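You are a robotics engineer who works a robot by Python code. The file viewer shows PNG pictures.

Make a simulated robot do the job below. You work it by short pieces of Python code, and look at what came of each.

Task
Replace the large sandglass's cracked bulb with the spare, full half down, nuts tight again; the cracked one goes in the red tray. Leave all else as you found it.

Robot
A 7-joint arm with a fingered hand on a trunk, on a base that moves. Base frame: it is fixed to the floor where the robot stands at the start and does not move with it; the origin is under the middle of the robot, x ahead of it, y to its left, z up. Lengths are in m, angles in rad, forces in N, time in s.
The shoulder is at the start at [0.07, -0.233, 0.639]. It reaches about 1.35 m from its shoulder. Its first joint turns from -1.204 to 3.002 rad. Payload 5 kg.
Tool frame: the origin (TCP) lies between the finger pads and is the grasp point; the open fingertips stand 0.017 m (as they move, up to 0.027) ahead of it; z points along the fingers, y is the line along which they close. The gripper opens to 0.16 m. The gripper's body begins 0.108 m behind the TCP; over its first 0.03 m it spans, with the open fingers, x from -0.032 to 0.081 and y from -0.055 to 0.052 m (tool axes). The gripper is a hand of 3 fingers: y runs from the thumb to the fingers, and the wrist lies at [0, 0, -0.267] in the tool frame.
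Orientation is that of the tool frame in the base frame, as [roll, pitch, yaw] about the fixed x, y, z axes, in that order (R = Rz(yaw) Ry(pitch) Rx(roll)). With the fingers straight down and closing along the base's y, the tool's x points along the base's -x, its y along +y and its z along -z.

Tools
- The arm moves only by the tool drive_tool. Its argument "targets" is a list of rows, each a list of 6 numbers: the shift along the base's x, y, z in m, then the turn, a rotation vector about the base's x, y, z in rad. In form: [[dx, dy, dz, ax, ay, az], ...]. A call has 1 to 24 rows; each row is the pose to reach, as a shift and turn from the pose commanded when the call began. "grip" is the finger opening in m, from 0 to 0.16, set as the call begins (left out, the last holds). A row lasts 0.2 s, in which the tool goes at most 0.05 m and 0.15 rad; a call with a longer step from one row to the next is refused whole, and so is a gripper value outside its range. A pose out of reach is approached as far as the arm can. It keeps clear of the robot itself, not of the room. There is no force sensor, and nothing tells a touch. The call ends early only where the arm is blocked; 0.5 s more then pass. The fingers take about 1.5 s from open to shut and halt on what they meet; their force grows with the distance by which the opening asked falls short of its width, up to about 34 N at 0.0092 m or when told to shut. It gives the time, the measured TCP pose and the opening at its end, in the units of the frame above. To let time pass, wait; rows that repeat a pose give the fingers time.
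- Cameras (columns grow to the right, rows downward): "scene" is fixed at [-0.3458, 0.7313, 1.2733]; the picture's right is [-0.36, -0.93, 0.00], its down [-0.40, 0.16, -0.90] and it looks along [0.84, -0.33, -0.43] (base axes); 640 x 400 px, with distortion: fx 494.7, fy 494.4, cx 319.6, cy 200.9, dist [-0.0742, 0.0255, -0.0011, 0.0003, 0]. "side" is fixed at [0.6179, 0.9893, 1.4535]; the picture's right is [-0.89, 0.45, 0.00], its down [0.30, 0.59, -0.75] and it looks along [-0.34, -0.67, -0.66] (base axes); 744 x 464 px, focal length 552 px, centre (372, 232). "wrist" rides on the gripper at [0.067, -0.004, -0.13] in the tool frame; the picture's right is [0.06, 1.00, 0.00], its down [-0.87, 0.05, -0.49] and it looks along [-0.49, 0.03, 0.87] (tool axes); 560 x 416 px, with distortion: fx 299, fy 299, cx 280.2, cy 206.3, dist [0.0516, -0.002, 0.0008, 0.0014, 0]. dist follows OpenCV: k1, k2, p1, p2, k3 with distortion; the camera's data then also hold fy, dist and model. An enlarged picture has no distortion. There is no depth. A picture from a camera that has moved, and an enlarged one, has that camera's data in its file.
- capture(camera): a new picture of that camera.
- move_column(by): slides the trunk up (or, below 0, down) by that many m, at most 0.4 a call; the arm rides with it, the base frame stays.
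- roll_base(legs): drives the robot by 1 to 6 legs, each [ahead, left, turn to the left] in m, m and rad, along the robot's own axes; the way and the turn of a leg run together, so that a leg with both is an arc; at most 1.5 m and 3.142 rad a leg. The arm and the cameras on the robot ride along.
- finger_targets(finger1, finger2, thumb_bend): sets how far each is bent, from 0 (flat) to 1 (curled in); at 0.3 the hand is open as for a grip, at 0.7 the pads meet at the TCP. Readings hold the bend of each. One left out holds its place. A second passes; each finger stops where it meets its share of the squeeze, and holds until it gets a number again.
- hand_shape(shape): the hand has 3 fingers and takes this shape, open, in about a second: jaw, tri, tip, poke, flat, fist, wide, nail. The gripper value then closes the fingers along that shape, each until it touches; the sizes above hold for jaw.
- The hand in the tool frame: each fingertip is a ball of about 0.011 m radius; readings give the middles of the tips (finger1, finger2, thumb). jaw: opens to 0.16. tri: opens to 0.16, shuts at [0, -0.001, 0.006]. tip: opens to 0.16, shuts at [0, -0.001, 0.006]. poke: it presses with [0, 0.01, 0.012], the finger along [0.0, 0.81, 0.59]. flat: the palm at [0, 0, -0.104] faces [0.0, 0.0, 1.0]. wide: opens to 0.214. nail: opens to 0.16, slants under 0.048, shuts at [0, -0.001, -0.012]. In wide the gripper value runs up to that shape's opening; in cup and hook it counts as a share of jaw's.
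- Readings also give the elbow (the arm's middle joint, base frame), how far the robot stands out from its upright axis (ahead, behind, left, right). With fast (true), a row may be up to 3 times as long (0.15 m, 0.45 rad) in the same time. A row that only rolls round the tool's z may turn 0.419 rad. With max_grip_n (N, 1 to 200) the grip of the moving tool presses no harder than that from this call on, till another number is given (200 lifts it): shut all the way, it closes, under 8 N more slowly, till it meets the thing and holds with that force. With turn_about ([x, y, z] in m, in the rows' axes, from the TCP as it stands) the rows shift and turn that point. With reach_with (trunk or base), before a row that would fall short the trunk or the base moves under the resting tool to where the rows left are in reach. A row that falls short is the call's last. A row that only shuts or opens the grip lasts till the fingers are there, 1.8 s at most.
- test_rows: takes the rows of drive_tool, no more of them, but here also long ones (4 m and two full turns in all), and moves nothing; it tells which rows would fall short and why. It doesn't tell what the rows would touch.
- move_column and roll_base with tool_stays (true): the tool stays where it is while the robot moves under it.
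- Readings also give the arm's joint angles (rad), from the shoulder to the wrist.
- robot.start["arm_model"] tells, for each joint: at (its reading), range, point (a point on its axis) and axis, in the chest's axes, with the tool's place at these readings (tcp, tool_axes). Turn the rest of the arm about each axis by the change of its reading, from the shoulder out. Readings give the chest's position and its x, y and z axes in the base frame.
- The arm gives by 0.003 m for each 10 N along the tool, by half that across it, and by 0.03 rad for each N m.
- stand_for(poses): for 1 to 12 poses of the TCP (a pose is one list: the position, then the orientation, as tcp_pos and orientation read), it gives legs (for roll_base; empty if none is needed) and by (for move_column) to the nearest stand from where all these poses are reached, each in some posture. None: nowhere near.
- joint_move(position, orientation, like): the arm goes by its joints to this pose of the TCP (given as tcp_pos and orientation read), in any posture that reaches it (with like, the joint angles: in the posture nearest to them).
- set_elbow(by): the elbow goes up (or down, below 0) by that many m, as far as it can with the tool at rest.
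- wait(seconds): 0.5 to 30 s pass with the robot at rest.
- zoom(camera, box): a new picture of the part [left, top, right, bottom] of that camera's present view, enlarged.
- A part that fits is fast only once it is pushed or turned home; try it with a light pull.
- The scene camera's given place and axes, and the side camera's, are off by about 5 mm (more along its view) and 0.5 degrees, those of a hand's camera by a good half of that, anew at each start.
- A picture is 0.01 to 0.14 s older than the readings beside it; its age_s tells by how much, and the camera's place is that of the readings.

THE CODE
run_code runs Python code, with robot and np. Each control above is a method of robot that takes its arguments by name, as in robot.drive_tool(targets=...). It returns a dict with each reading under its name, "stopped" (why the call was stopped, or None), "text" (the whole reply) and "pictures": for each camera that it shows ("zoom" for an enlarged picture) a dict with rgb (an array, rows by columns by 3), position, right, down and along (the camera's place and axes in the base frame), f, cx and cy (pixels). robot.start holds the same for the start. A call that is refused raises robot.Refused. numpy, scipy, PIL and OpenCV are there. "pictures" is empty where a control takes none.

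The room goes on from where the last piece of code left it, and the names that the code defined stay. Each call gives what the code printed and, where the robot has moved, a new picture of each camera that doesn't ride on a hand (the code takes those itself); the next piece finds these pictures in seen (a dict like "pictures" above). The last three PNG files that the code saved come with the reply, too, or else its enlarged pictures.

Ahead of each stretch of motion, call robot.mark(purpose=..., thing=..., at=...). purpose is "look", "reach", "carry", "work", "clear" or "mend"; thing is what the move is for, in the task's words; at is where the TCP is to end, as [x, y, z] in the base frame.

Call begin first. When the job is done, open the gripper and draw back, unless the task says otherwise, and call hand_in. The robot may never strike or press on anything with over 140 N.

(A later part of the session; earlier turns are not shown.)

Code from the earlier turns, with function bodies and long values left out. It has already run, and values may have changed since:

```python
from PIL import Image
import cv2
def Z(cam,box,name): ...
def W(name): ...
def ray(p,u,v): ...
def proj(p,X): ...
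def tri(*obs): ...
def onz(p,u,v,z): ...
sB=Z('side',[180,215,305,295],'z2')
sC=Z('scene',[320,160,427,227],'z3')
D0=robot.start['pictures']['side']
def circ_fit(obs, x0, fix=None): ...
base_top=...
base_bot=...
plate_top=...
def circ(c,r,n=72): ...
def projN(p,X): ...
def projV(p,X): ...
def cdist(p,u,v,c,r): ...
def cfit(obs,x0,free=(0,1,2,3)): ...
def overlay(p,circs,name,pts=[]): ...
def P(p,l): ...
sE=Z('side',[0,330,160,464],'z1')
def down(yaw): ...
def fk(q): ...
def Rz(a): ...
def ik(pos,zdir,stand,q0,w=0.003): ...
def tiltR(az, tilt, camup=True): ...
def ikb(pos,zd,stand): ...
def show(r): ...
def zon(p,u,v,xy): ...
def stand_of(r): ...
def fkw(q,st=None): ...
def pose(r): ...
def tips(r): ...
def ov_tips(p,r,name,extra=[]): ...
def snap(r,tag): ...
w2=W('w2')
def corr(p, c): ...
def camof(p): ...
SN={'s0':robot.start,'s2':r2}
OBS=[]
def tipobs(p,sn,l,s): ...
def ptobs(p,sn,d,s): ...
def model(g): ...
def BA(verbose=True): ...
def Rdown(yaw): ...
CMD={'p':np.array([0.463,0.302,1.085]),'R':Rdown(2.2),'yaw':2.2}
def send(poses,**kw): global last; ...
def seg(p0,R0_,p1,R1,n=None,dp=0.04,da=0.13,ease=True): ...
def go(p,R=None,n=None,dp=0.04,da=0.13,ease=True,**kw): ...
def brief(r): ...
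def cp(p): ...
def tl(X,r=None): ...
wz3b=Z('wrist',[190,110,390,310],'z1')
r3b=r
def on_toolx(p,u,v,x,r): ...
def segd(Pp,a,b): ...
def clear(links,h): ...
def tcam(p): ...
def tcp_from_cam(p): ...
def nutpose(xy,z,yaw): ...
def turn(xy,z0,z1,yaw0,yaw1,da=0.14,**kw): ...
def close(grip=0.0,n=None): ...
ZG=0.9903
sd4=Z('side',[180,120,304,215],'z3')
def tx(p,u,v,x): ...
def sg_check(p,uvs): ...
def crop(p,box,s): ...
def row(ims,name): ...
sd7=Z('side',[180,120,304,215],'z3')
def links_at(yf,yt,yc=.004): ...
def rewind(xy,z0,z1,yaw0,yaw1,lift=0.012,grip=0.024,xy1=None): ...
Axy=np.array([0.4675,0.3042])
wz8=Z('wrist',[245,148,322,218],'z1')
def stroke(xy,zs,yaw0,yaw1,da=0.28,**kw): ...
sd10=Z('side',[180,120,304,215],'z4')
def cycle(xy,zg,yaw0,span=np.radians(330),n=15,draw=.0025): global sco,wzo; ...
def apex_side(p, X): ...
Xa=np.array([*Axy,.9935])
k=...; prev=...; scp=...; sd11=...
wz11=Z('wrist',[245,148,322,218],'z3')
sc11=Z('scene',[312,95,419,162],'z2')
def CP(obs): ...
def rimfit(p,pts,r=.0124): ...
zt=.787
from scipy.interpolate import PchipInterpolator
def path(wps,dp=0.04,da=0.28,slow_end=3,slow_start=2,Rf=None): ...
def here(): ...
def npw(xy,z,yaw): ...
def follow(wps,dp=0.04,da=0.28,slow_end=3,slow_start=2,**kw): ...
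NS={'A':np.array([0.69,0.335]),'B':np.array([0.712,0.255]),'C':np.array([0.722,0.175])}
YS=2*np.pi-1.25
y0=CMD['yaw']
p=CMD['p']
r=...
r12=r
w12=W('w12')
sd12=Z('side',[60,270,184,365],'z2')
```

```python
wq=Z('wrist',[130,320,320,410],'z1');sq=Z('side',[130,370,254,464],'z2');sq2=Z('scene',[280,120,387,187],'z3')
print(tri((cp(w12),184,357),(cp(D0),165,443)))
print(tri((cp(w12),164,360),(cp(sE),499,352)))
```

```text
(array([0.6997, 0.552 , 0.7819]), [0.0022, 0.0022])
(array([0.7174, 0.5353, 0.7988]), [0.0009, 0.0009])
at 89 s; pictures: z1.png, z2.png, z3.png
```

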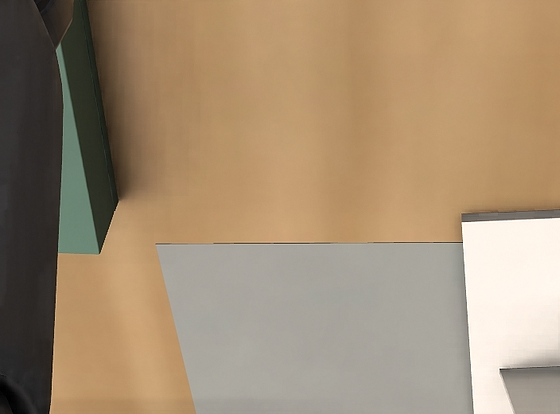

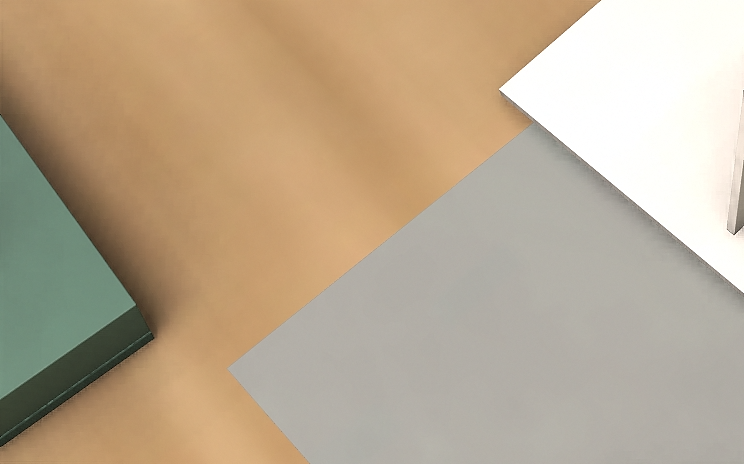

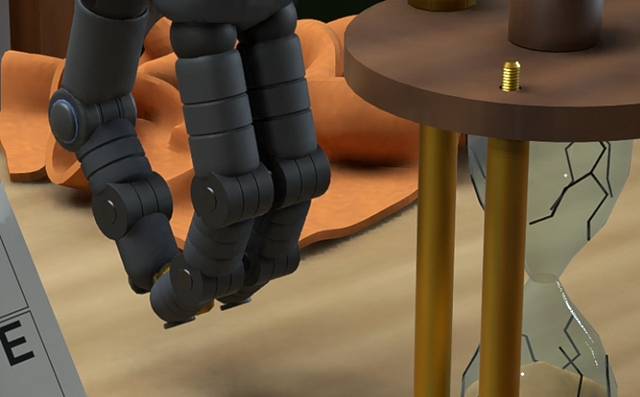

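```python
def freeobs(p,sn,d,s):
    for k,uv in d.items(): OBS.append((p,*uv,'free',k,s,sn))
freeobs(wq,'s12',{'paper':(156,243),'white':(462,222),'blockT':(100,254),'blockB':(119,200)},1)
freeobs(sq,None,{'paper':(228,369),'white':(499,89),'blockT':(136,304),'blockB':(153,338)},1)
SN['s12']=r12;SN['s3']=r3b
tipobs(sd12,'s12',[(497,170),None,(380,200)],4)
ptobs(wz3b,'s3',{'A':(264,112),'C':(179,352),'K':(300,293)},1)
CS,G,NO,FR=BA()
print('base bot',cfit(CP(base_bot),[.508,.265,.787,.075])[0])
```

```text
chi2 213.84035098562487 n 86
{'scene': array([ 0.0057,  0.0004, -0.0021, -0.0033,  0.0085,  0.0045]), 'side': array([ 0.0027, -0.0004, -0.0036,  0.002 , -0.007 ,  0.0028]), 'wrist': array([ 0.0008, -0.    , -0.0009, -0.0053,  0.0031,  0.001 ])}
g [0.5085 0.2641 2.3891 0.9844 0.0564 0.0144] sd [0.0004 0.0006 0.0028 0.0007 0.0002 0.0003]
{'A': array([0.4674, 0.3026, 0.9844]), 'B': array([0.5625, 0.2804, 0.9844]), 'C': array([0.4958, 0.2092, 0.9844]), 'K': array([0.5085, 0.2641, 0.9988])}
{'blockB': array([0.7188, 0.535 , 0.7841]), 'blockT': array([0.7186, 0.5352, 0.8016]), 'paper': array([0.7031, 0.5525, 0.7837]), 'white': array([0.6181, 0.5035, 0.7865])}
[-0.6  0.2  0.5  1.8  0.4 -0.8 -0.2  0.1 -2.1  0.8  1.1  0.  -0.3 -0.6
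  0.1 -0.6  0.5 -0.8  0.7  0.  -0.9 -0.2 -0.5 -0.8 -0.7 -1.2 -0.1 -0.4
  0.6 -1.2 -0.2  0.6  0.4  1.3  0.1 -0.2  0.2 -1.1 -0.2 -1.3  0.2  1.
  0.5  1.1  0.4  0.4  0.3  0.7 -0.8 -0.3  0.4 -0.3  0.6 -0.2  0.5 -0.1
 -0.   1.  -0.9 -0.6  0.4  0.1  0.4  0.1 -0.  -0.  -0.9 -0.2 -0.3  0.1
 -0.3  0.2  0.  -0.   0.7 -0.2 -7.6 -8.1  1.8  4.8 -0.3  0.1  0.4 -0.9
  0.3  1.1]
base bot [0.51   0.2632 0.7837 0.0751]
at 89 s; pictures: none, as the robot has not moved
```

```python
OBS[:]=[o for o in OBS if not(o[3]=='tip' and o[6]=='s12')]
CS,G,NO,FR=BA();M=model(G)
ZT=0.784
r=go(*nutpose(NS['A'],ZT+0.0185,YS),n=5);brief(r)
s13=Z('side',[80,280,204,375],'z1');c13=Z('scene',[280,135,387,202],'z2');w13=Z('wrist',[245,148,322,218],'z3');print(tcp_from_cam(w13)[0])
```

```text
chi2 34.20995476140034 n 82
{'scene': array([ 0.007 , -0.0014, -0.0028, -0.0065,  0.0066,  0.0049]), 'side': array([-0.0006, -0.0012, -0.0041,  0.001 , -0.0015, -0.0027]), 'wrist': array([ 0.0007, -0.    , -0.0003, -0.0024,  0.0045, -0.0013])}
g [0.5081 0.2649 2.3916 0.9831 0.0563 0.0145] sd [0.0005 0.0006 0.0029 0.0007 0.0002 0.0003]
{'A': array([0.4669, 0.3033, 0.9831]), 'B': array([0.5619, 0.2814, 0.9831]), 'C': array([0.4955, 0.21  , 0.9831]), 'K': array([0.5081, 0.2649, 0.9976])}
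{'blockB': array([0.7173, 0.536 , 0.782 ]), 'blockT': array([0.7171, 0.5362, 0.7995]), 'paper': array([0.7015, 0.5533, 0.7816]), 'white': array([0.6163, 0.504 , 0.7843])}
[-0.6 -0.2  0.4  1.3  0.5 -0.7 -0.2 -0.2 -2.   0.4  1.1 -0.2 -0.7  0.
 -0.3 -0.1  0.3 -0.7  0.8 -0.2 -0.7 -0.6 -0.3  0.  -0.6 -0.4 -0.9 -0.2
  0.7 -0.3 -0.2 -0.2 -0.5  0.8  0.2 -0.5  0.2 -0.6 -0.2 -1.3 -0.   0.9
  0.4  1.2  0.4  0.4  0.   0.6 -0.7 -0.4  0.3 -0.5  0.5 -0.1  0.3 -0.1
  0.1  1.  -0.9 -0.6  0.5  0.1  0.1  0.   0.1  0.  -0.5 -0.1 -0.4  0.1
 -0.1  0.1 -0.1  0.   0.4 -0.1 -0.3 -0.1  0.4 -0.9  0.2  0.9]
t 89.9 tcp [0.6942, 0.3376, 0.8029] cmd [0.6938 0.3363 0.8025] ori [3.137, 0.002, -1.25] w 0.0154 tips [[0.015, 0.0156, 0.0058], [-0.0161, 0.0167, 0.0051], [-0.0005, -0.018, 0.0039]] q [2.093, 0.508, -2.152, 1.656, -1.225, 0.422, -0.391] 
[0.6949 0.3364 0.8028]
at 90 s; pictures: scene, side, z1.png, z2.png, z3.png
```

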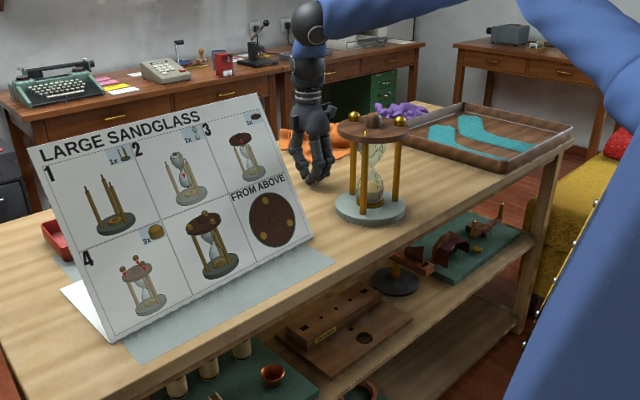

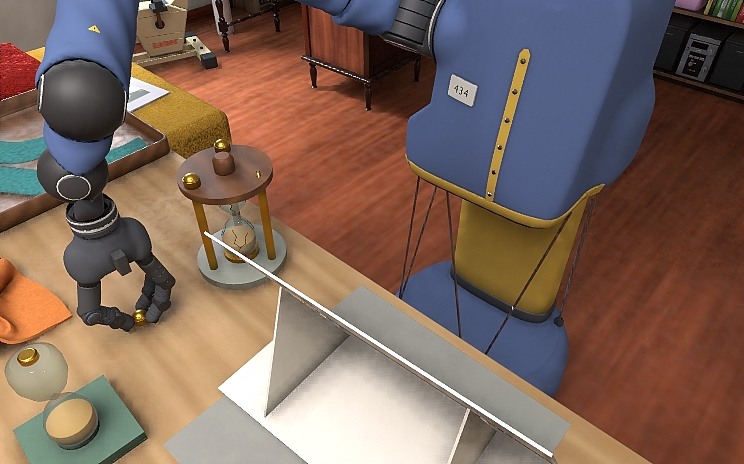

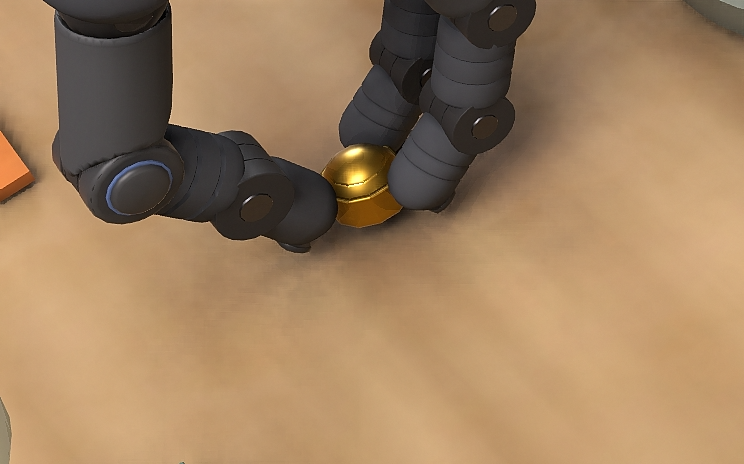

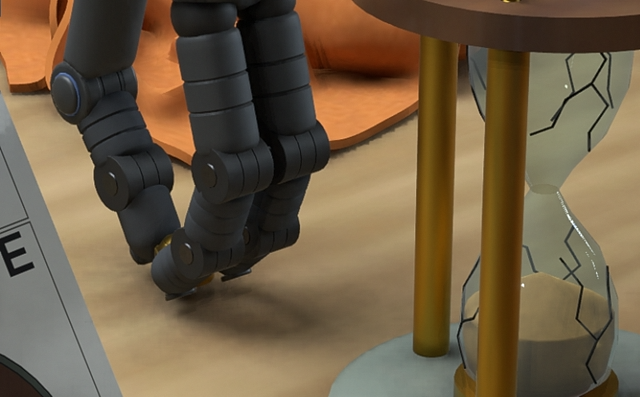

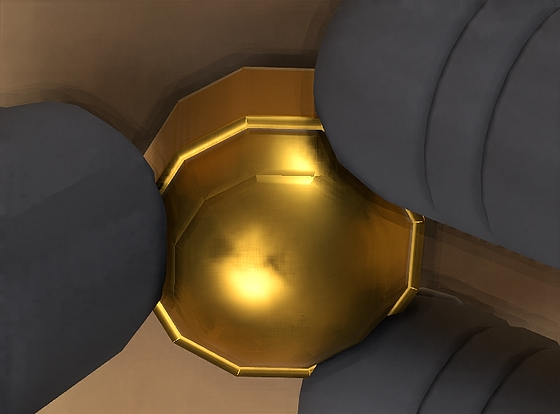

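```python
ZT=0.782
r=go(*nutpose(NS['A'],ZT+0.018,YS),n=2);brief(r)
robot.mark(purpose='clear',thing='first nut',at=[*NS['A'],0.80])
r=close(0.028);brief(r)
w13=Z('wrist',[245,148,322,218],'z3');print(tcp_from_cam(w13)[0])
Bxy=np.array([0.5612,0.282]);YB=2.356
robot.mark(purpose='reach',thing='second nut',at=[*Bxy,ZG])
p=CMD['p']
r=follow([[p[0],p[1],0.83,YS],[p[0]-.005,p[1]-.005,0.95,YS-1.0],[0.645,0.315,1.04,YS-1.9],npw(Bxy+[.012,.004],1.04,YB+.1),npw(Bxy,1.02,YB)]);brief(r);r14=r
wz14=Z('wrist',[190,110,390,310],'z1');sd14=Z('side',[165,120,289,215],'z2');print(tcp_from_cam(wz14)[0])
```

```text
t 90.6 tcp [0.6941, 0.3363, 0.7988] cmd [0.6938 0.3363 0.8   ] ori [3.136, 0.002, -1.25] w 0.0154 tips [[0.015, 0.0156, 0.0058], [-0.0161, 0.0167, 0.0051], [-0.0005, -0.018, 0.0039]] q [2.089, 0.511, -2.152, 1.662, -1.223, 0.417, -0.389] 
t 91.8 tcp [0.6941, 0.3364, 0.7991] cmd [0.6938 0.3363 0.8   ] ori [3.136, 0.002, -1.25] w 0.0281 tips [[0.0155, 0.0243, 0.0059], [-0.015, 0.0241, 0.006], [0.0, -0.0248, 0.0046]] q [2.089, 0.51, -2.152, 1.662, -1.223, 0.417, -0.389] 
[0.6931 0.3358 0.7994]
t 95.4 tcp [0.5594, 0.2779, 1.0218] cmd [0.5584 0.2792 1.02  ] ori [3.139, 0.003, 2.355] w 0.0277 tips [[0.0155, 0.0243, 0.0059], [-0.015, 0.0241, 0.006], [-0.0009, -0.0262, 0.0047]] q [2.538, 0.555, -2.208, 1.93, -1.255, 0.712, 2.423] 
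[0.5583 0.2791 1.0207]
at 95 s; pictures: scene, side, z3.png, z1.png, z2.png
```

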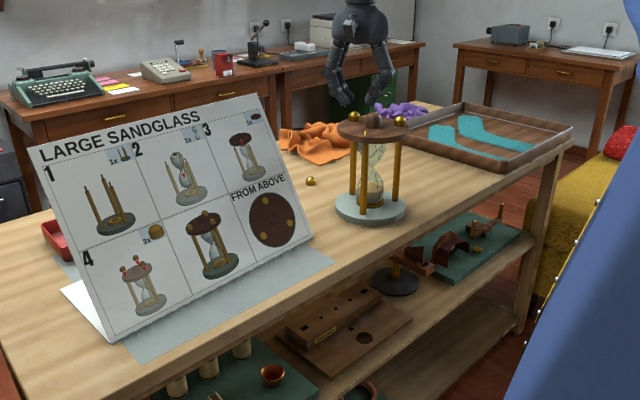

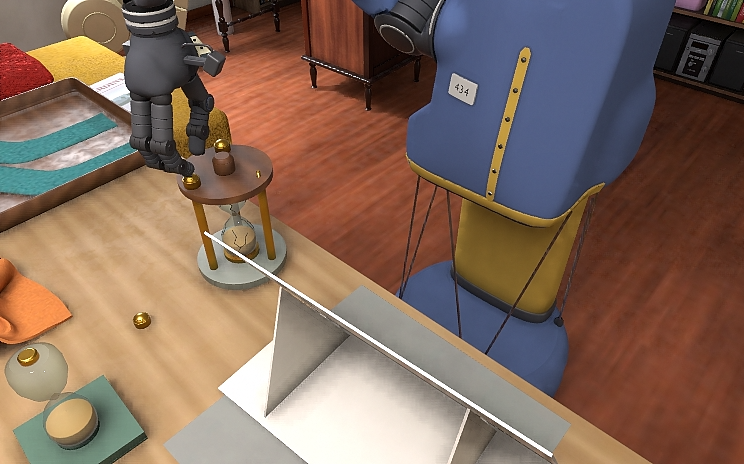

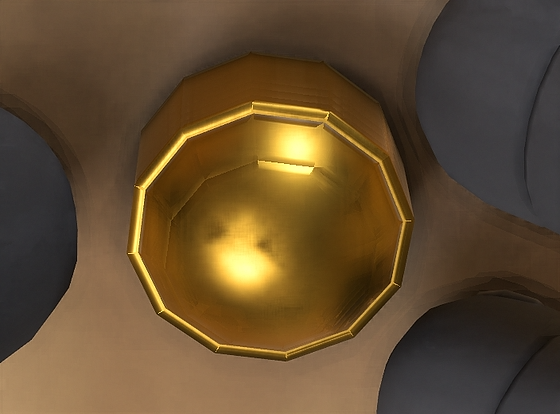

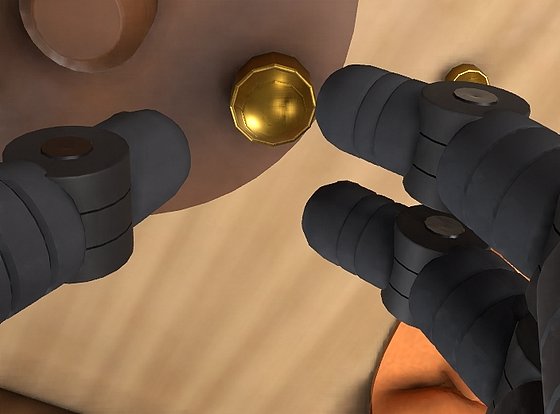

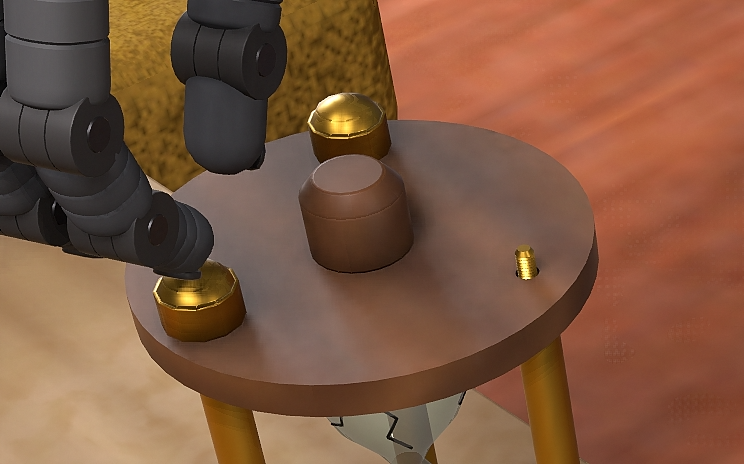

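```python
def nut_from_wrist(p,u,v,zw):
    t,R=tcp_from_cam(p);dz_=0.5*(t[2]+CMD['p'][2])-zw
    Xt=onz(tcam(p),u,v,dz_);return Xt,(CMD['p']+CMD['R']@Xt)[:2],onz(cp(p),u,v,zw)[:2]
print(nut_from_wrist(wz14,273,104,.9831))
print('A check',(np.array([0.465,0.3023,1.022])+Rdown(2.12)@onz(tcam(wz3b),264,112,.039))[:2])
Bxy=nut_from_wrist(wz14,273,104,.9831)[1]
OFF=np.array([0.0005,0.0035,0]);YB=np.radians(130)
r=go(*nutpose(Bxy,ZG-.0003,YB),n=5,grip=0.025);CMD['yaw']=YB;brief(r)
wz15=Z('wrist',[245,148,322,218],'z1');sd15=Z('side',[165,120,289,215],'z2');sc15=Z('scene',[312,95,419,162],'z3');print(tcp_from_cam(wz15)[0])
```

```text
(array([0.0034, 0.0049, 0.0372]), array([0.5594, 0.2851]), array([0.5596, 0.285 ]))
A check [0.4672 0.3038]
t 97.0 tcp [0.5572, 0.2827, 0.9909] cmd [0.5571 0.2825 0.99  ] ori [-3.141, -0.001, 2.27] w 0.0241 tips [[0.0146, 0.0226, 0.0079], [-0.0154, 0.0232, 0.0062], [0.0004, -0.024, 0.0043]] q [2.489, 0.569, -2.19, 1.957, -1.241, 0.665, 2.541] 
[0.5586 0.2829 0.9903]
at 97 s; pictures: scene, side, z1.png, z2.png, z3.png
```

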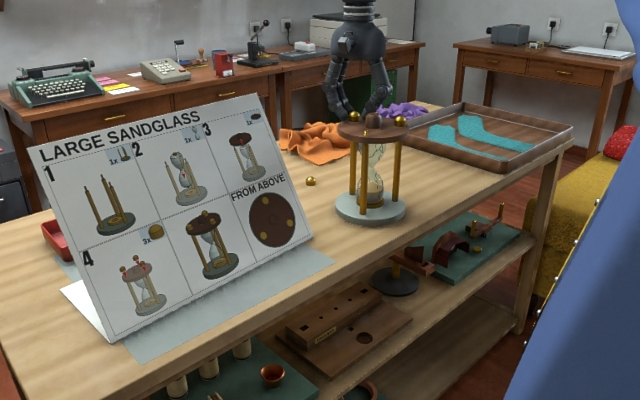

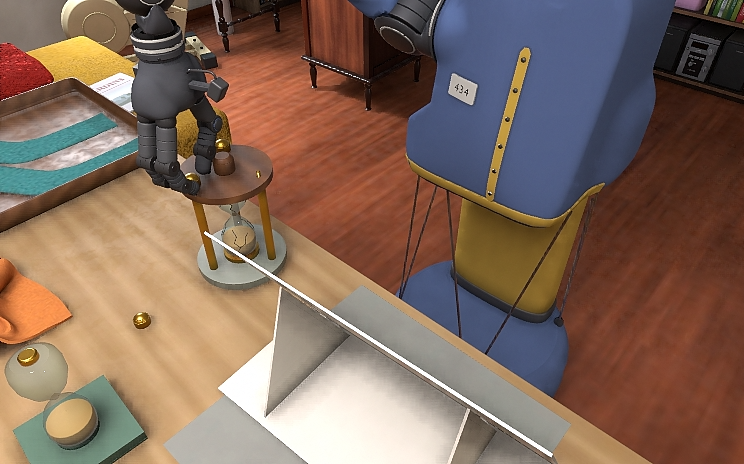

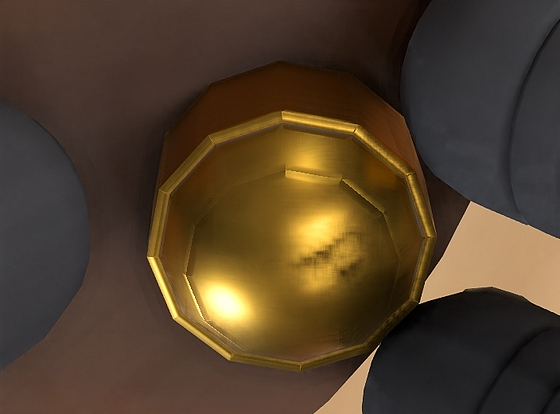

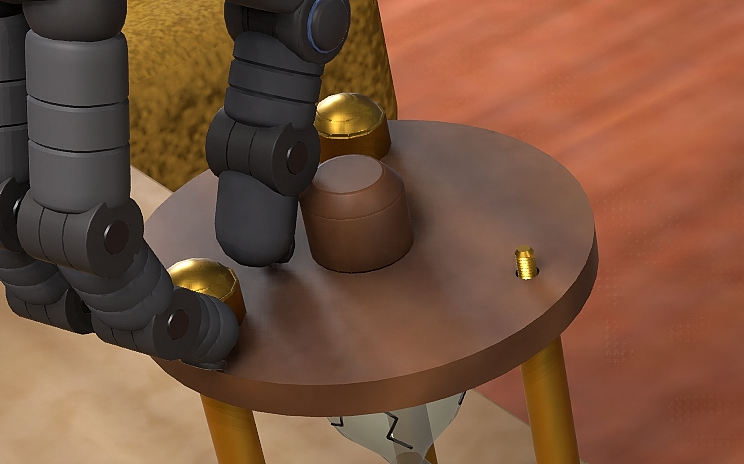

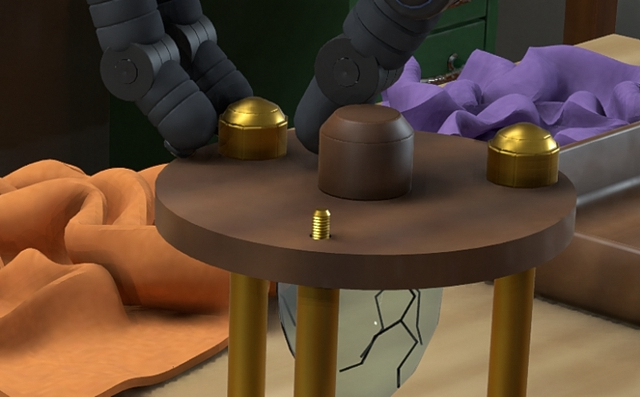

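```python
robot.mark(purpose='work',thing='second nut: unscrew',at=[*Bxy,ZG])
r=close(0.0,25);brief(r)
wz9=Z('wrist',[245,148,322,218],'z1')
SPB=np.radians(313)
r=turn(Bxy,ZG-.0003,ZG,YB,YB+.5,da=.13) if False else None
def stroke1(xy,zs,yaw0,span):
    # slow breakaway, then faster
    st=[.06,.1,.14,.18,.22];n=int(np.ceil((span-sum(st)-.14)/.28));st+=[(span-sum(st)-.14)/n]*n+[.14]
    a=np.cumsum(st);f,z=zip(*zs)
    r=send([nutpose(xy,np.interp(k/span,f,z),yaw0+k) for k in a],fast=True);CMD['yaw']=yaw0+span;return r
r=stroke1(Bxy,[(0,ZG-.0003),(.1,ZG-.0003),(.3,ZG+.0015),(1,ZG+.002)],YB,SPB);brief(r)
wz10=Z('wrist',[245,148,322,218],'z3');sc16=Z('scene',[312,95,419,162],'z2');sd16=Z('side',[165,120,289,215],'z4')
print(tcp_from_cam(wz10)[0])
row([Image.fromarray(wz9['rgb']),Image.fromarray(wz10['rgb'])],'z3')
```

```text
t 98.2 tcp [0.5573, 0.283, 0.9907] cmd [0.5571 0.2825 0.99  ] ori [-3.141, -0.003, 2.27] w 0.0115 tips [[0.0155, 0.0158, 0.0057], [-0.0145, 0.0184, 0.0057], [-0.0001, -0.0141, 0.0041]] q [2.489, 0.569, -2.19, 1.957, -1.241, 0.665, 2.541] 
t 103.4 tcp [0.5565, 0.2853, 0.9957] cmd [0.5559 0.285  0.9923] ori [-3.141, -0.002, 1.45] w 0.0108 tips [[0.0155, 0.0158, 0.0057], [-0.0154, 0.0154, 0.0052], [-0.0009, -0.0136, 0.003]] q [2.546, 0.531, -2.269, 1.957, -1.161, 0.698, -2.904] 
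[0.5567 0.2842 0.9947]
at 103 s; pictures: scene, side, z2.png, z4.png, z3.png
```

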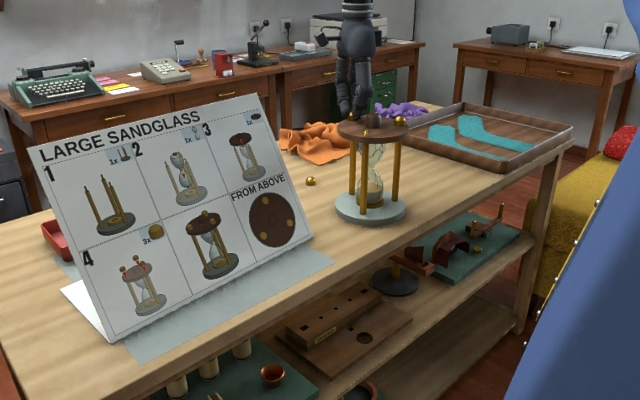

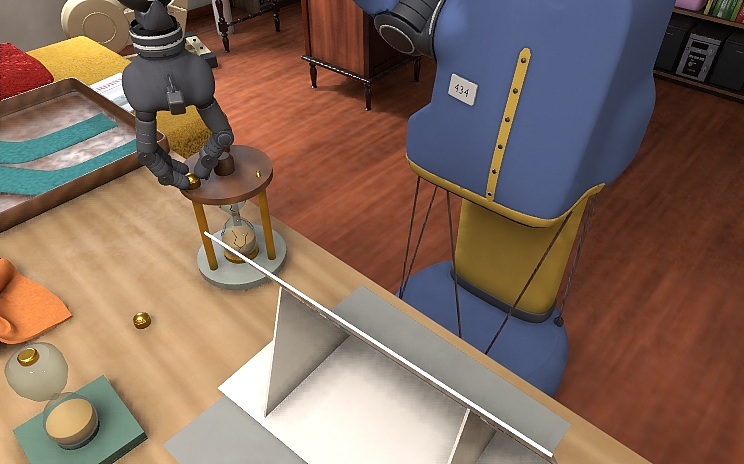

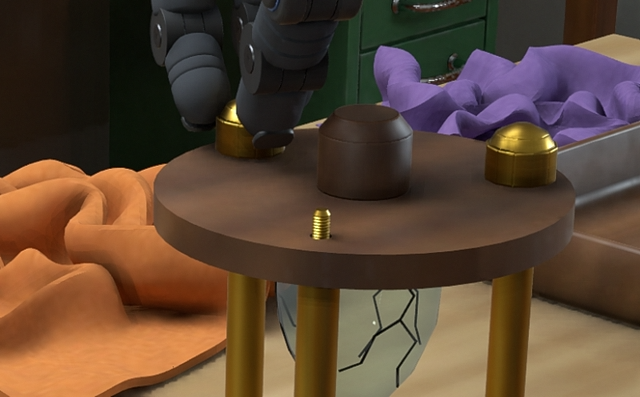

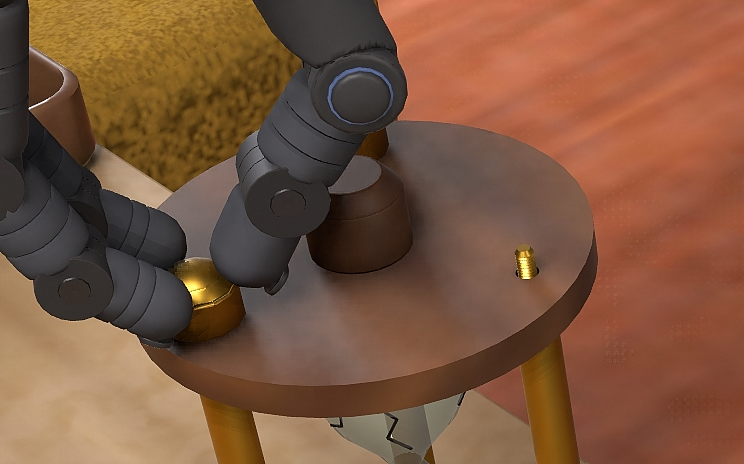

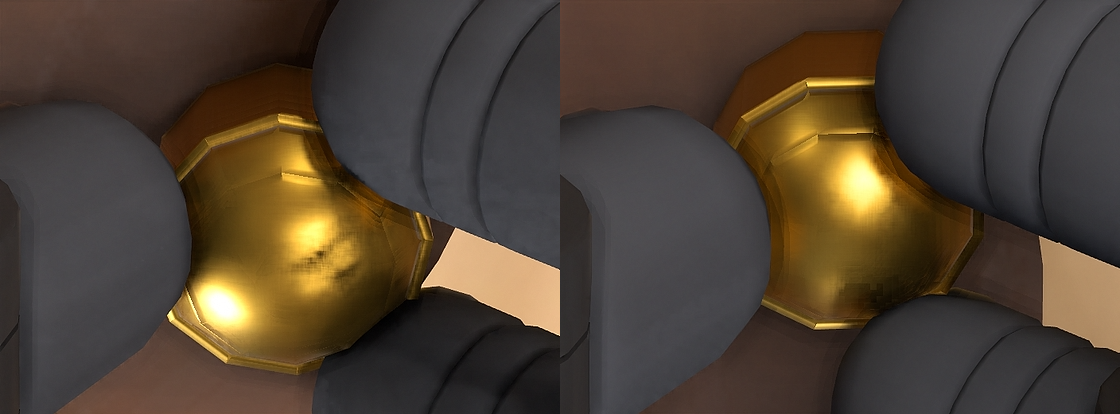

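```python
def cyc(xy,zg,yaw0,span,prof,n=15,lift=.012):
    global wzo,sco
    r=rewind(xy,CMD['p'][2],zg,CMD['yaw'],yaw0,lift=lift)
    if r['stopped']: raise SystemExit
    wzo=robot.zoom(camera='wrist',box=[245,148,322,218])['pictures']['zoom'];sco=robot.zoom(camera='scene',box=[312,95,419,162])['pictures']['zoom']
    r=close(0.0,n)
    r=stroke(xy,[(f,zg+d) for f,d in prof],yaw0,yaw0+span);brief(r)
    if r['stopped']: raise SystemExit
    return r
scs=[sc15];ws=[]
for k in (1,2,3):
    r=cyc(Bxy,ZG+.0007*k,YB,SPB,[(0,0),(.3,.0008),(1,.0012)],lift=.013);scs.append(sco);ws.append(wzo)
row([crop(s,(205,80,305,180),4) for s in scs],'z2')
row([Image.fromarray(w['rgb']) for w in ws],'z3')
sd16=Z('side',[165,120,289,215],'z4')
```

```text
t 114.9 tcp [0.559, 0.2848, 0.9947] cmd [0.5559 0.285  0.9922] ori [-3.14, -0.006, 1.453] w 0.0139 tips [[0.0147, 0.0204, 0.0059], [-0.0153, 0.0166, 0.0054], [0.0, -0.0136, 0.0039]] q [2.557, 0.525, -2.29, 1.96, -1.134, 0.703, -2.897] 
t 126.6 tcp [0.5575, 0.2843, 0.9935] cmd [0.5559 0.285  0.9929] ori [3.136, 0.002, 1.453] w 0.0127 tips [[0.0158, 0.0219, 0.0055], [-0.0147, 0.0174, 0.005], [0.0004, -0.0121, 0.0045]] q [2.546, 0.529, -2.267, 1.958, -1.166, 0.695, -2.908] 
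t 138.6 tcp [0.5575, 0.286, 0.9943] cmd [0.5559 0.285  0.9936] ori [3.137, -0.004, 1.451] w 0.0125 tips [[0.0149, 0.0199, 0.0062], [-0.0156, 0.022, 0.0063], [-0.0006, -0.0098, 0.0032]] q [2.557, 0.527, -2.283, 1.96, -1.141, 0.698, -2.897]
at 139 s; pictures: scene, side, z2.png, z3.png, z4.png
```

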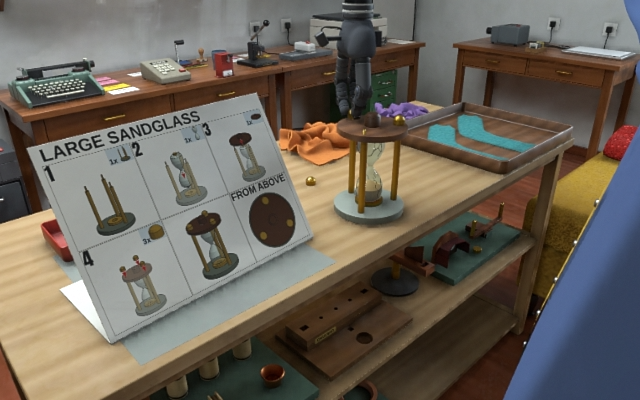

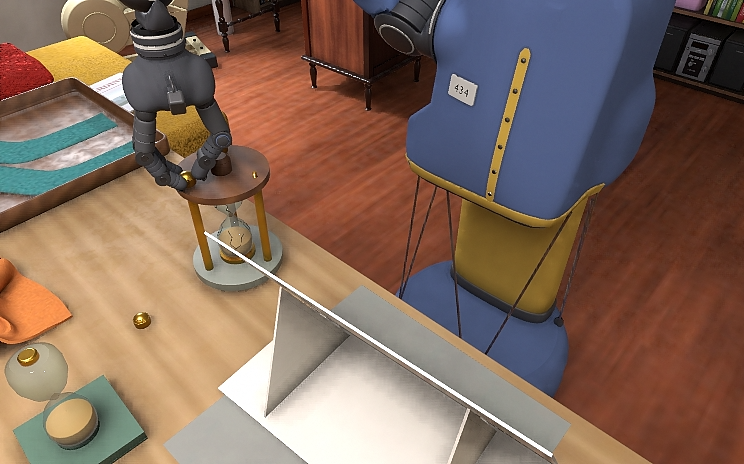

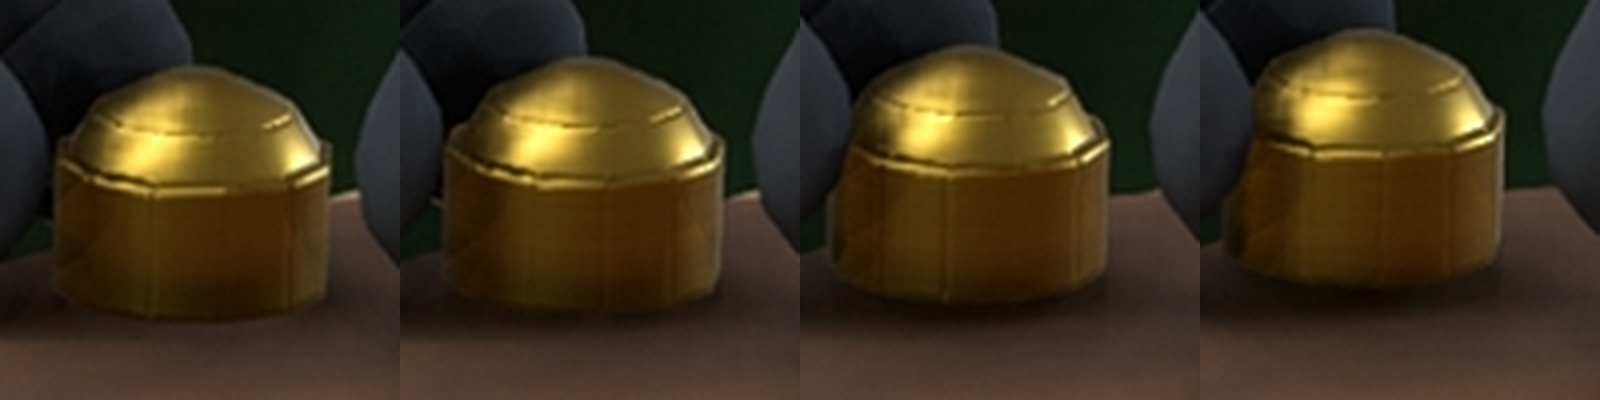

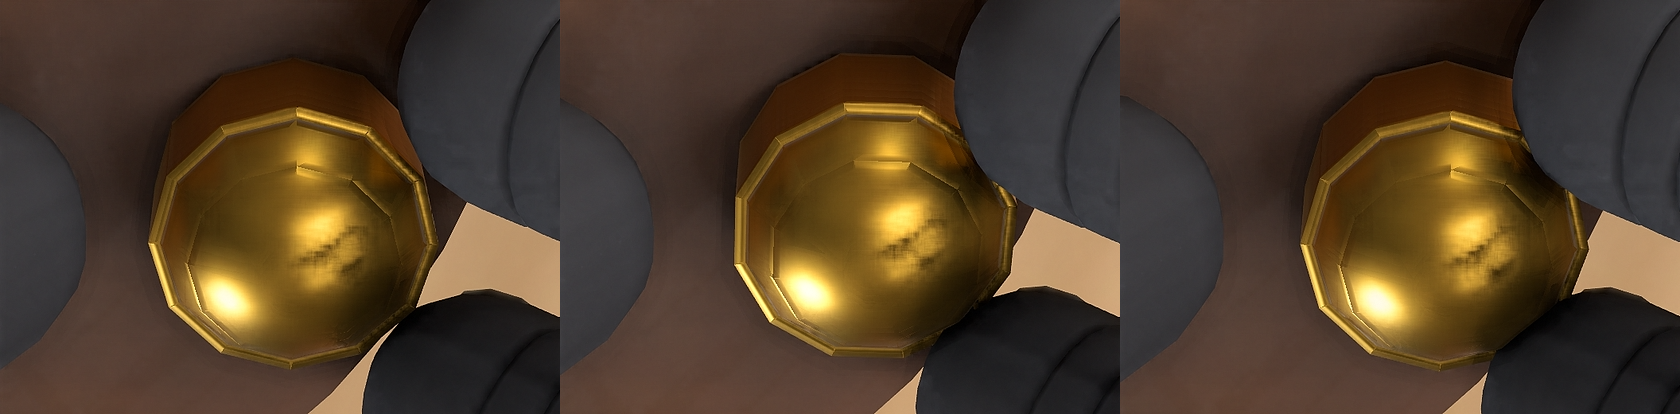

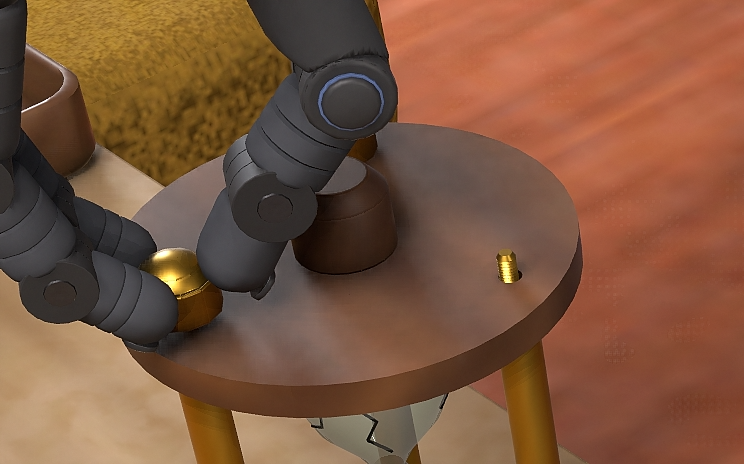

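```python
sB2=Z('side',[180,215,305,295],'z1');sC2=Z('scene',[320,160,427,227],'z2');sc17=Z('scene',[312,95,419,162],'z3');wz17=robot.zoom(camera='wrist',box=[245,148,322,218])['pictures']['zoom']
row([Image.fromarray(sB['rgb']),Image.fromarray(sB2['rgb'])],'z1');row([Image.fromarray(sC['rgb']),Image.fromarray(sC2['rgb'])],'z2');row([Image.fromarray(sc17['rgb']),Image.fromarray(wz17['rgb'])],'z3')
```

```text
at 139 s; pictures: z1.png, z2.png, z3.png
```

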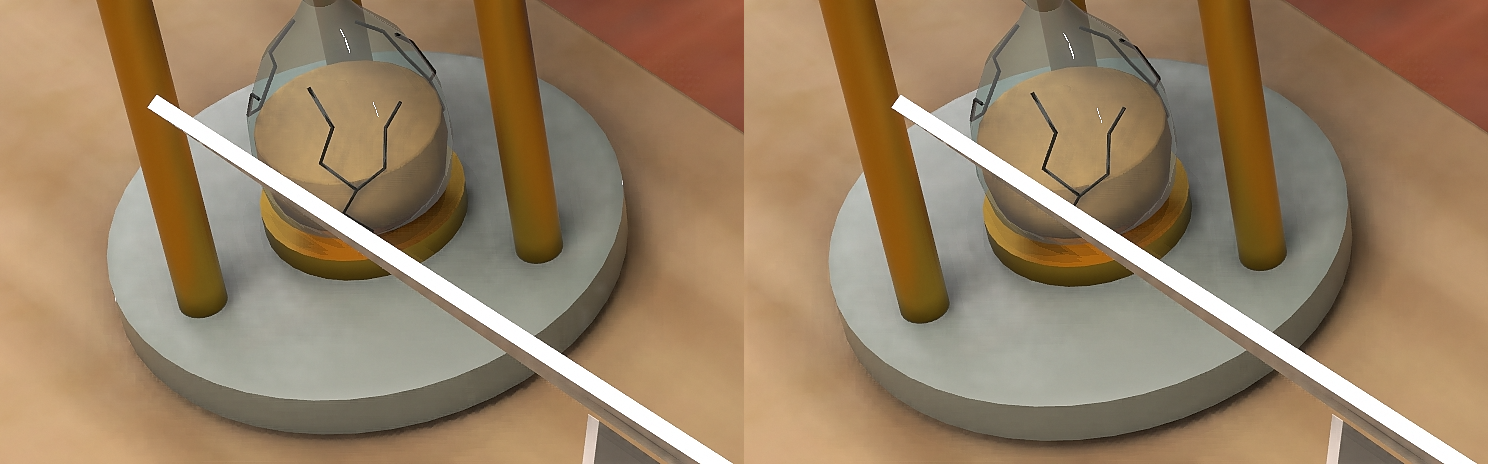

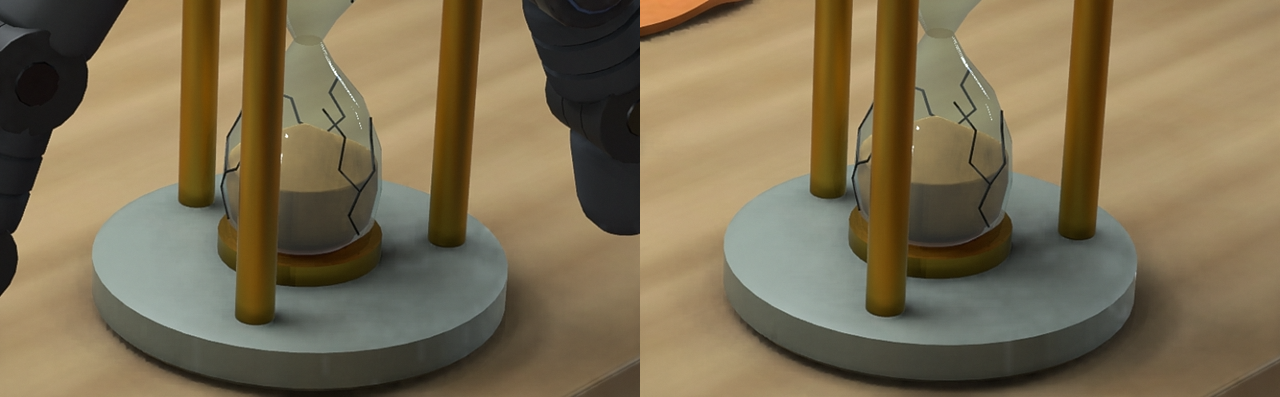

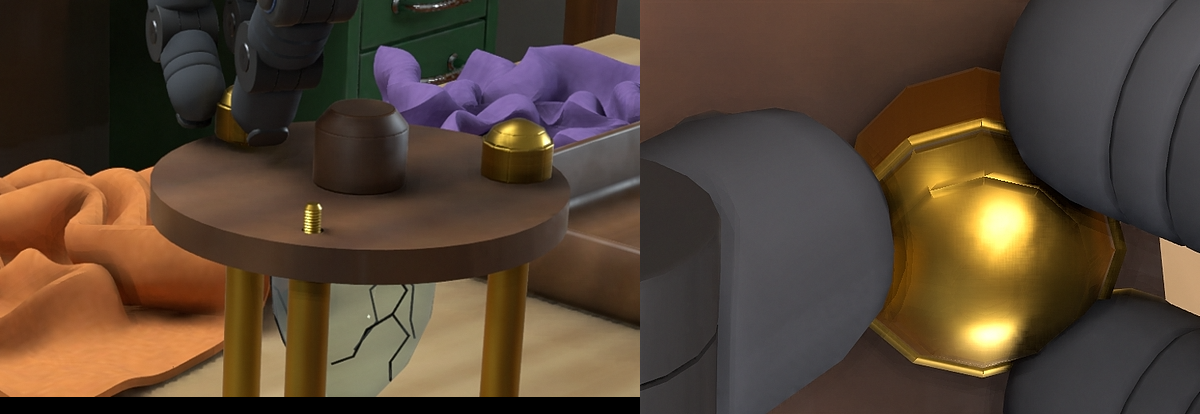

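```python
a=tri((cp(sB),203,300),(cp(sC),196,201))[0];b=tri((cp(sB2),925-744,305),(cp(sC2),828-640,191))[0];print('post B foot',a,b,b-a)
a=tri((cp(sB),539,247),(cp(sC),254,317))[0];b=tri((cp(sB2),1262-744,253),(cp(sC2),885-640,309))[0];print('post A foot',a,b,b-a)
print(nut_from_wrist(wz17,348,247,.9864))
Bold=Bxy.copy();Bnew=nut_from_wrist(wz17,348,247,.9864)[2];print(Bold,Bnew)
```

```text
post B foot [0.562  0.2801 0.7993] [0.5683 0.2806 0.8007] [0.0064 0.0005 0.0015]
post A foot [0.4672 0.3022 0.7991] [0.4737 0.3024 0.7994] [0.0065 0.0002 0.0003]
(array([-0.001 ,  0.0091,  0.0078]), array([0.5648, 0.2829]), array([0.5658, 0.283 ]))
[0.5594 0.2851] [0.5658 0.283 ]
at 139 s; pictures: none, as the robot has not moved
```

```python
from scipy.ndimage import map_coordinates,gaussian_filter
from scipy.optimize import minimize
RN=0.0124
def gon(x,y,z,th,r,m=8):
    a=th+np.arange(13)*np.pi/6;V=np.c_[x+r*np.cos(a),y+r*np.sin(a),np.full(13,z)]
    s=(np.arange(m)+.5)/m
    return (V[:-1,None]*(1-s[None,:,None])+V[1:,None]*s[None,:,None]).reshape(-1,3)
def find_nut(p,z,x0=0,y0=.004,span=.008,freez=False,name=None):
    im=p['rgb'].astype(float);q=tcam(p)
    gold=np.clip((im[...,0]+im[...,1])/2-im[...,2]*1.6,0,None)
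    L=np.log(gold+25);sc=q['f']/1740
    ridge=gaussian_filter(L,1.5*sc+.3)-gaussian_filter(L,6*sc)
    ridge=np.clip(ridge,-.3,.5)
    def score(v):
        Pp=projV(q,gon(v[0],v[1],v[3] if freez else z,v[2],RN))
        return map_coordinates(ridge,[Pp[:,1],Pp[:,0]],order=1,mode='constant').mean()
    best=[]
    for x in np.arange(-span,span+1e-6,.0005)+x0:
        for y in np.arange(-span,span+1e-6,.0005)+y0:
            for th in(0,np.pi/12): best.append((score([x,y,th,z]),x,y,th))
    best.sort(reverse=True);out=[]
    for b in best[:6]:
        for dth in (0,.13):
            v0=np.array([b[1],b[2],b[3]+dth,z]);sx=np.array([1e-3,1e-3,.1,2e-3])
            rr=minimize(lambda u:-score(v0+u*sx),np.zeros(4),method='Nelder-Mead',options=dict(initial_simplex=np.vstack([np.zeros(4),np.eye(4)*.4]),xatol=.01,fatol=1e-5))
            out.append((-rr.fun,v0+rr.x*sx))
    s,v=max(out,key=lambda o:o[0]);v[2]%=np.pi/6
    if not freez:v[3]=z
    vis=np.ascontiguousarray(p['rgb'].copy());cv2.polylines(vis,[np.round(projV(q,gon(v[0],v[1],v[3],v[2],RN))*16).astype(np.int32)],True,(0,255,0),1,cv2.LINE_AA,4)
    return v,round(s,3),Image.fromarray(vis)
ims=[]
for p,z in ((wz8,.006),(wz15,.0069),(w13,.0065),(wz17,.0072),(wz9,.0069),(wz11,.005)):
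    v,s,im=find_nut(p,z);v2,s2,_=find_nut(p,z,freez=True);print(v,s,v2,s2);ims.append(im)
row(ims[:3],'z1');row(ims[3:],'z2')
```

```text
[0.0003 0.0038 0.5178 0.006 ] 0.174 [-0.0015  0.0042  0.0073  0.0097] 0.232
[-0.0007  0.004   0.3924  0.0069] 0.176 [-0.0029  0.0043  0.3825  0.0109] 0.245
[0.0005 0.0022 0.3483 0.0065] 0.13 [-0.0026  0.0022  0.3344  0.0121] 0.24
[-0.0011  0.0085  0.4113  0.0072] 0.068 [-0.0029  0.0089  0.4369  0.0105] 0.103
[-0.0009  0.0037  0.373   0.0069] 0.093 [-0.0031  0.0041  0.3686  0.0106] 0.131
[-0.0005  0.003   0.2125  0.005 ] 0.115 [-0.0011  0.0031  0.2273  0.0063] 0.121
at 139 s; pictures: z1.png, z2.png
```

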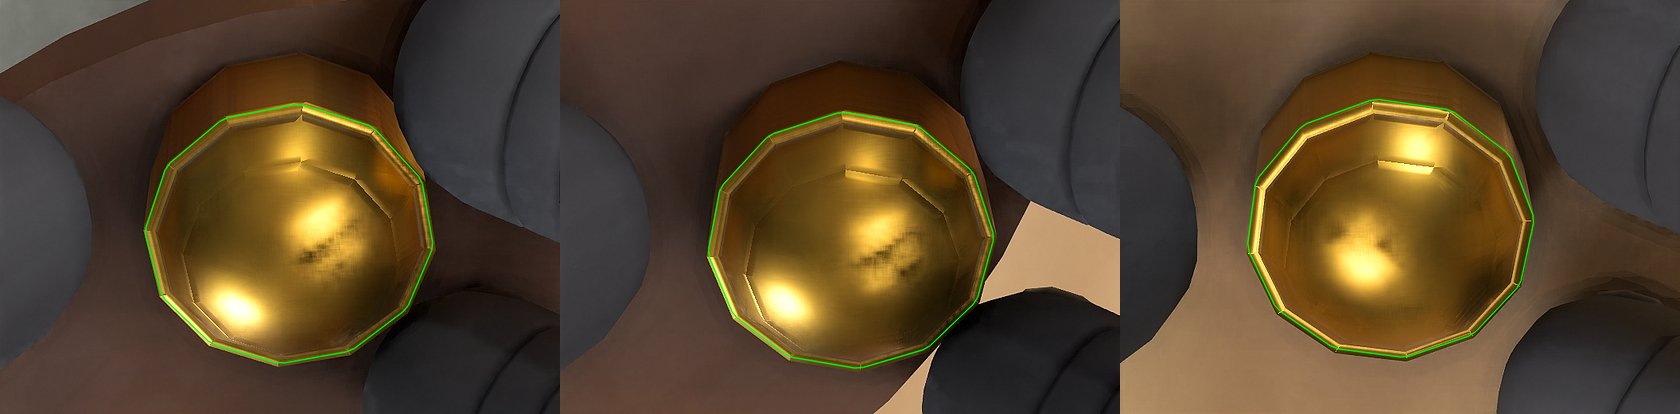

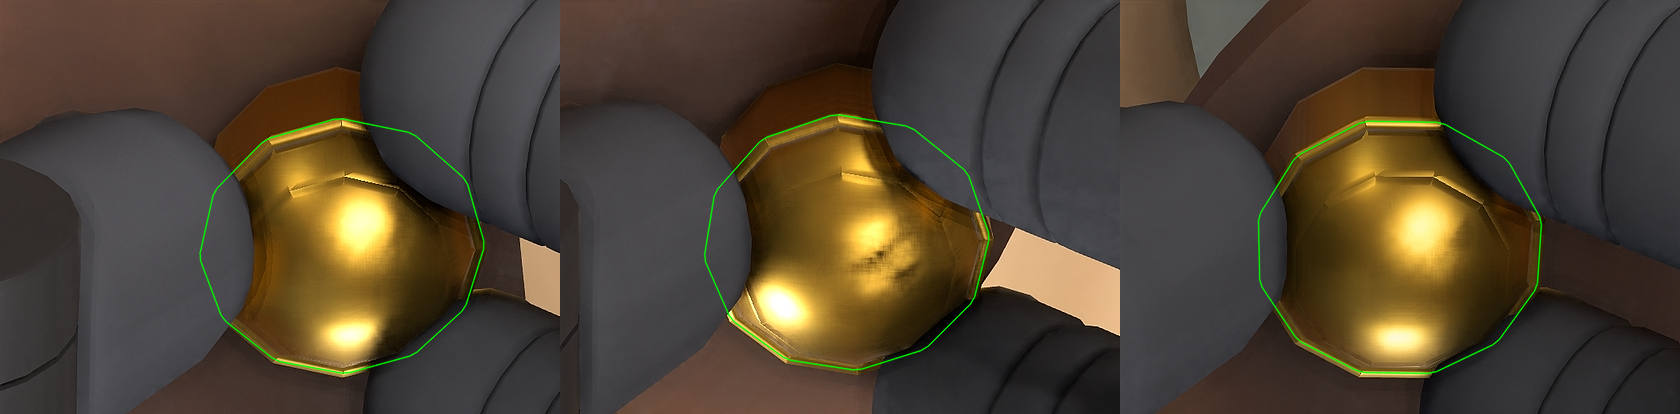

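```python
RN=0.0121
OFF0=np.array([0.0,0.0037,0])
WB=[245,148,322,218]
def wzoom(box=WB): return robot.zoom(camera='wrist',box=box)['pictures']['zoom']
def set_off(off):
    global OFF
    OFF=np.array([off[0],off[1],0.]);return (CMD['p']+CMD['R']@OFF)[:2]
def rewind2(xy1,z1,yaw1,lift=.013,grip=.025):
    # let go, rise, wind the wrist, come down on xy1
    global OFF
    xy0=set_off(OFF0)
    return rewind(xy0,CMD['p'][2],z1,CMD['yaw'],yaw1,lift=lift,grip=grip,xy1=np.array(xy1))
def centre(zrim,tag=''):
    global wzo,sco,visn
    wzo=wzoom();sco=robot.zoom(camera='scene',box=[312,95,419,162])['pictures']['zoom']
    v,s,visn=find_nut(wzo,CMD['p'][2]-zrim);xy=set_off(v[:2]);print(tag,'nut in hand',v,s,'centre',xy);return xy,v,s
def after(zrim):
    global wze,vise
    wze=wzoom();v,s,vise=find_nut(wze,CMD['p'][2]-zrim,y0=OFF[1],span=.005);xy=(CMD['p']+CMD['R']@[v[0],v[1],0])[:2];print('  after: nut in hand',v,s,xy);return xy,v,s
robot.mark(purpose='work',thing='second nut: regrip and unscrew',at=[.5665,.2838,ZG])
zg=ZG+.0028
r=rewind2([.5665,.2838],zg,YB,grip=.026);brief(r)
Bxy,v,s=centre(.9831+.0033)
r=close(0.0,15)
r=stroke(Bxy,[(0,zg),(.3,zg+.0008),(.7,zg+.001),(1,zg+.004)],YB,YB+SPB);brief(r)
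after(.9831+.0033+.004)
row([visn,vise],'z1');sd16=Z('side',[165,120,289,215],'z2');sc17=Z('scene',[312,95,419,162],'z3')
```

```text
t 143.9 tcp [0.5634, 0.282, 0.9933] cmd [0.5637 0.2814 0.9931] ori [-3.138, -0.002, 2.272] w 0.0267 tips [[0.0147, 0.0245, 0.0069], [-0.0146, 0.0241, 0.0064], [-0.0003, -0.0253, 0.0052]] q [2.478, 0.572, -2.176, 1.937, -1.267, 0.665, 2.515] 
 nut in hand [-0.0015  0.0048  0.2111  0.0067] 0.259 centre [0.5683 0.2834]
t 150.0 tcp [0.5645, 0.2861, 0.9988] cmd [0.5637 0.2855 0.9971] ori [3.138, 0.0, 1.45] w 0.0115 tips [[0.0147, 0.0151, 0.0063], [-0.0151, 0.0171, 0.0043], [0.0001, -0.0132, 0.0044]] q [2.543, 0.527, -2.272, 1.937, -1.171, 0.703, -2.925] 
  after: nut in hand [0.0051 0.0043 0.1302 0.0067] 0.042 [0.5686 0.29  ]
at 150 s; pictures: scene, side, z1.png, z2.png, z3.png
```

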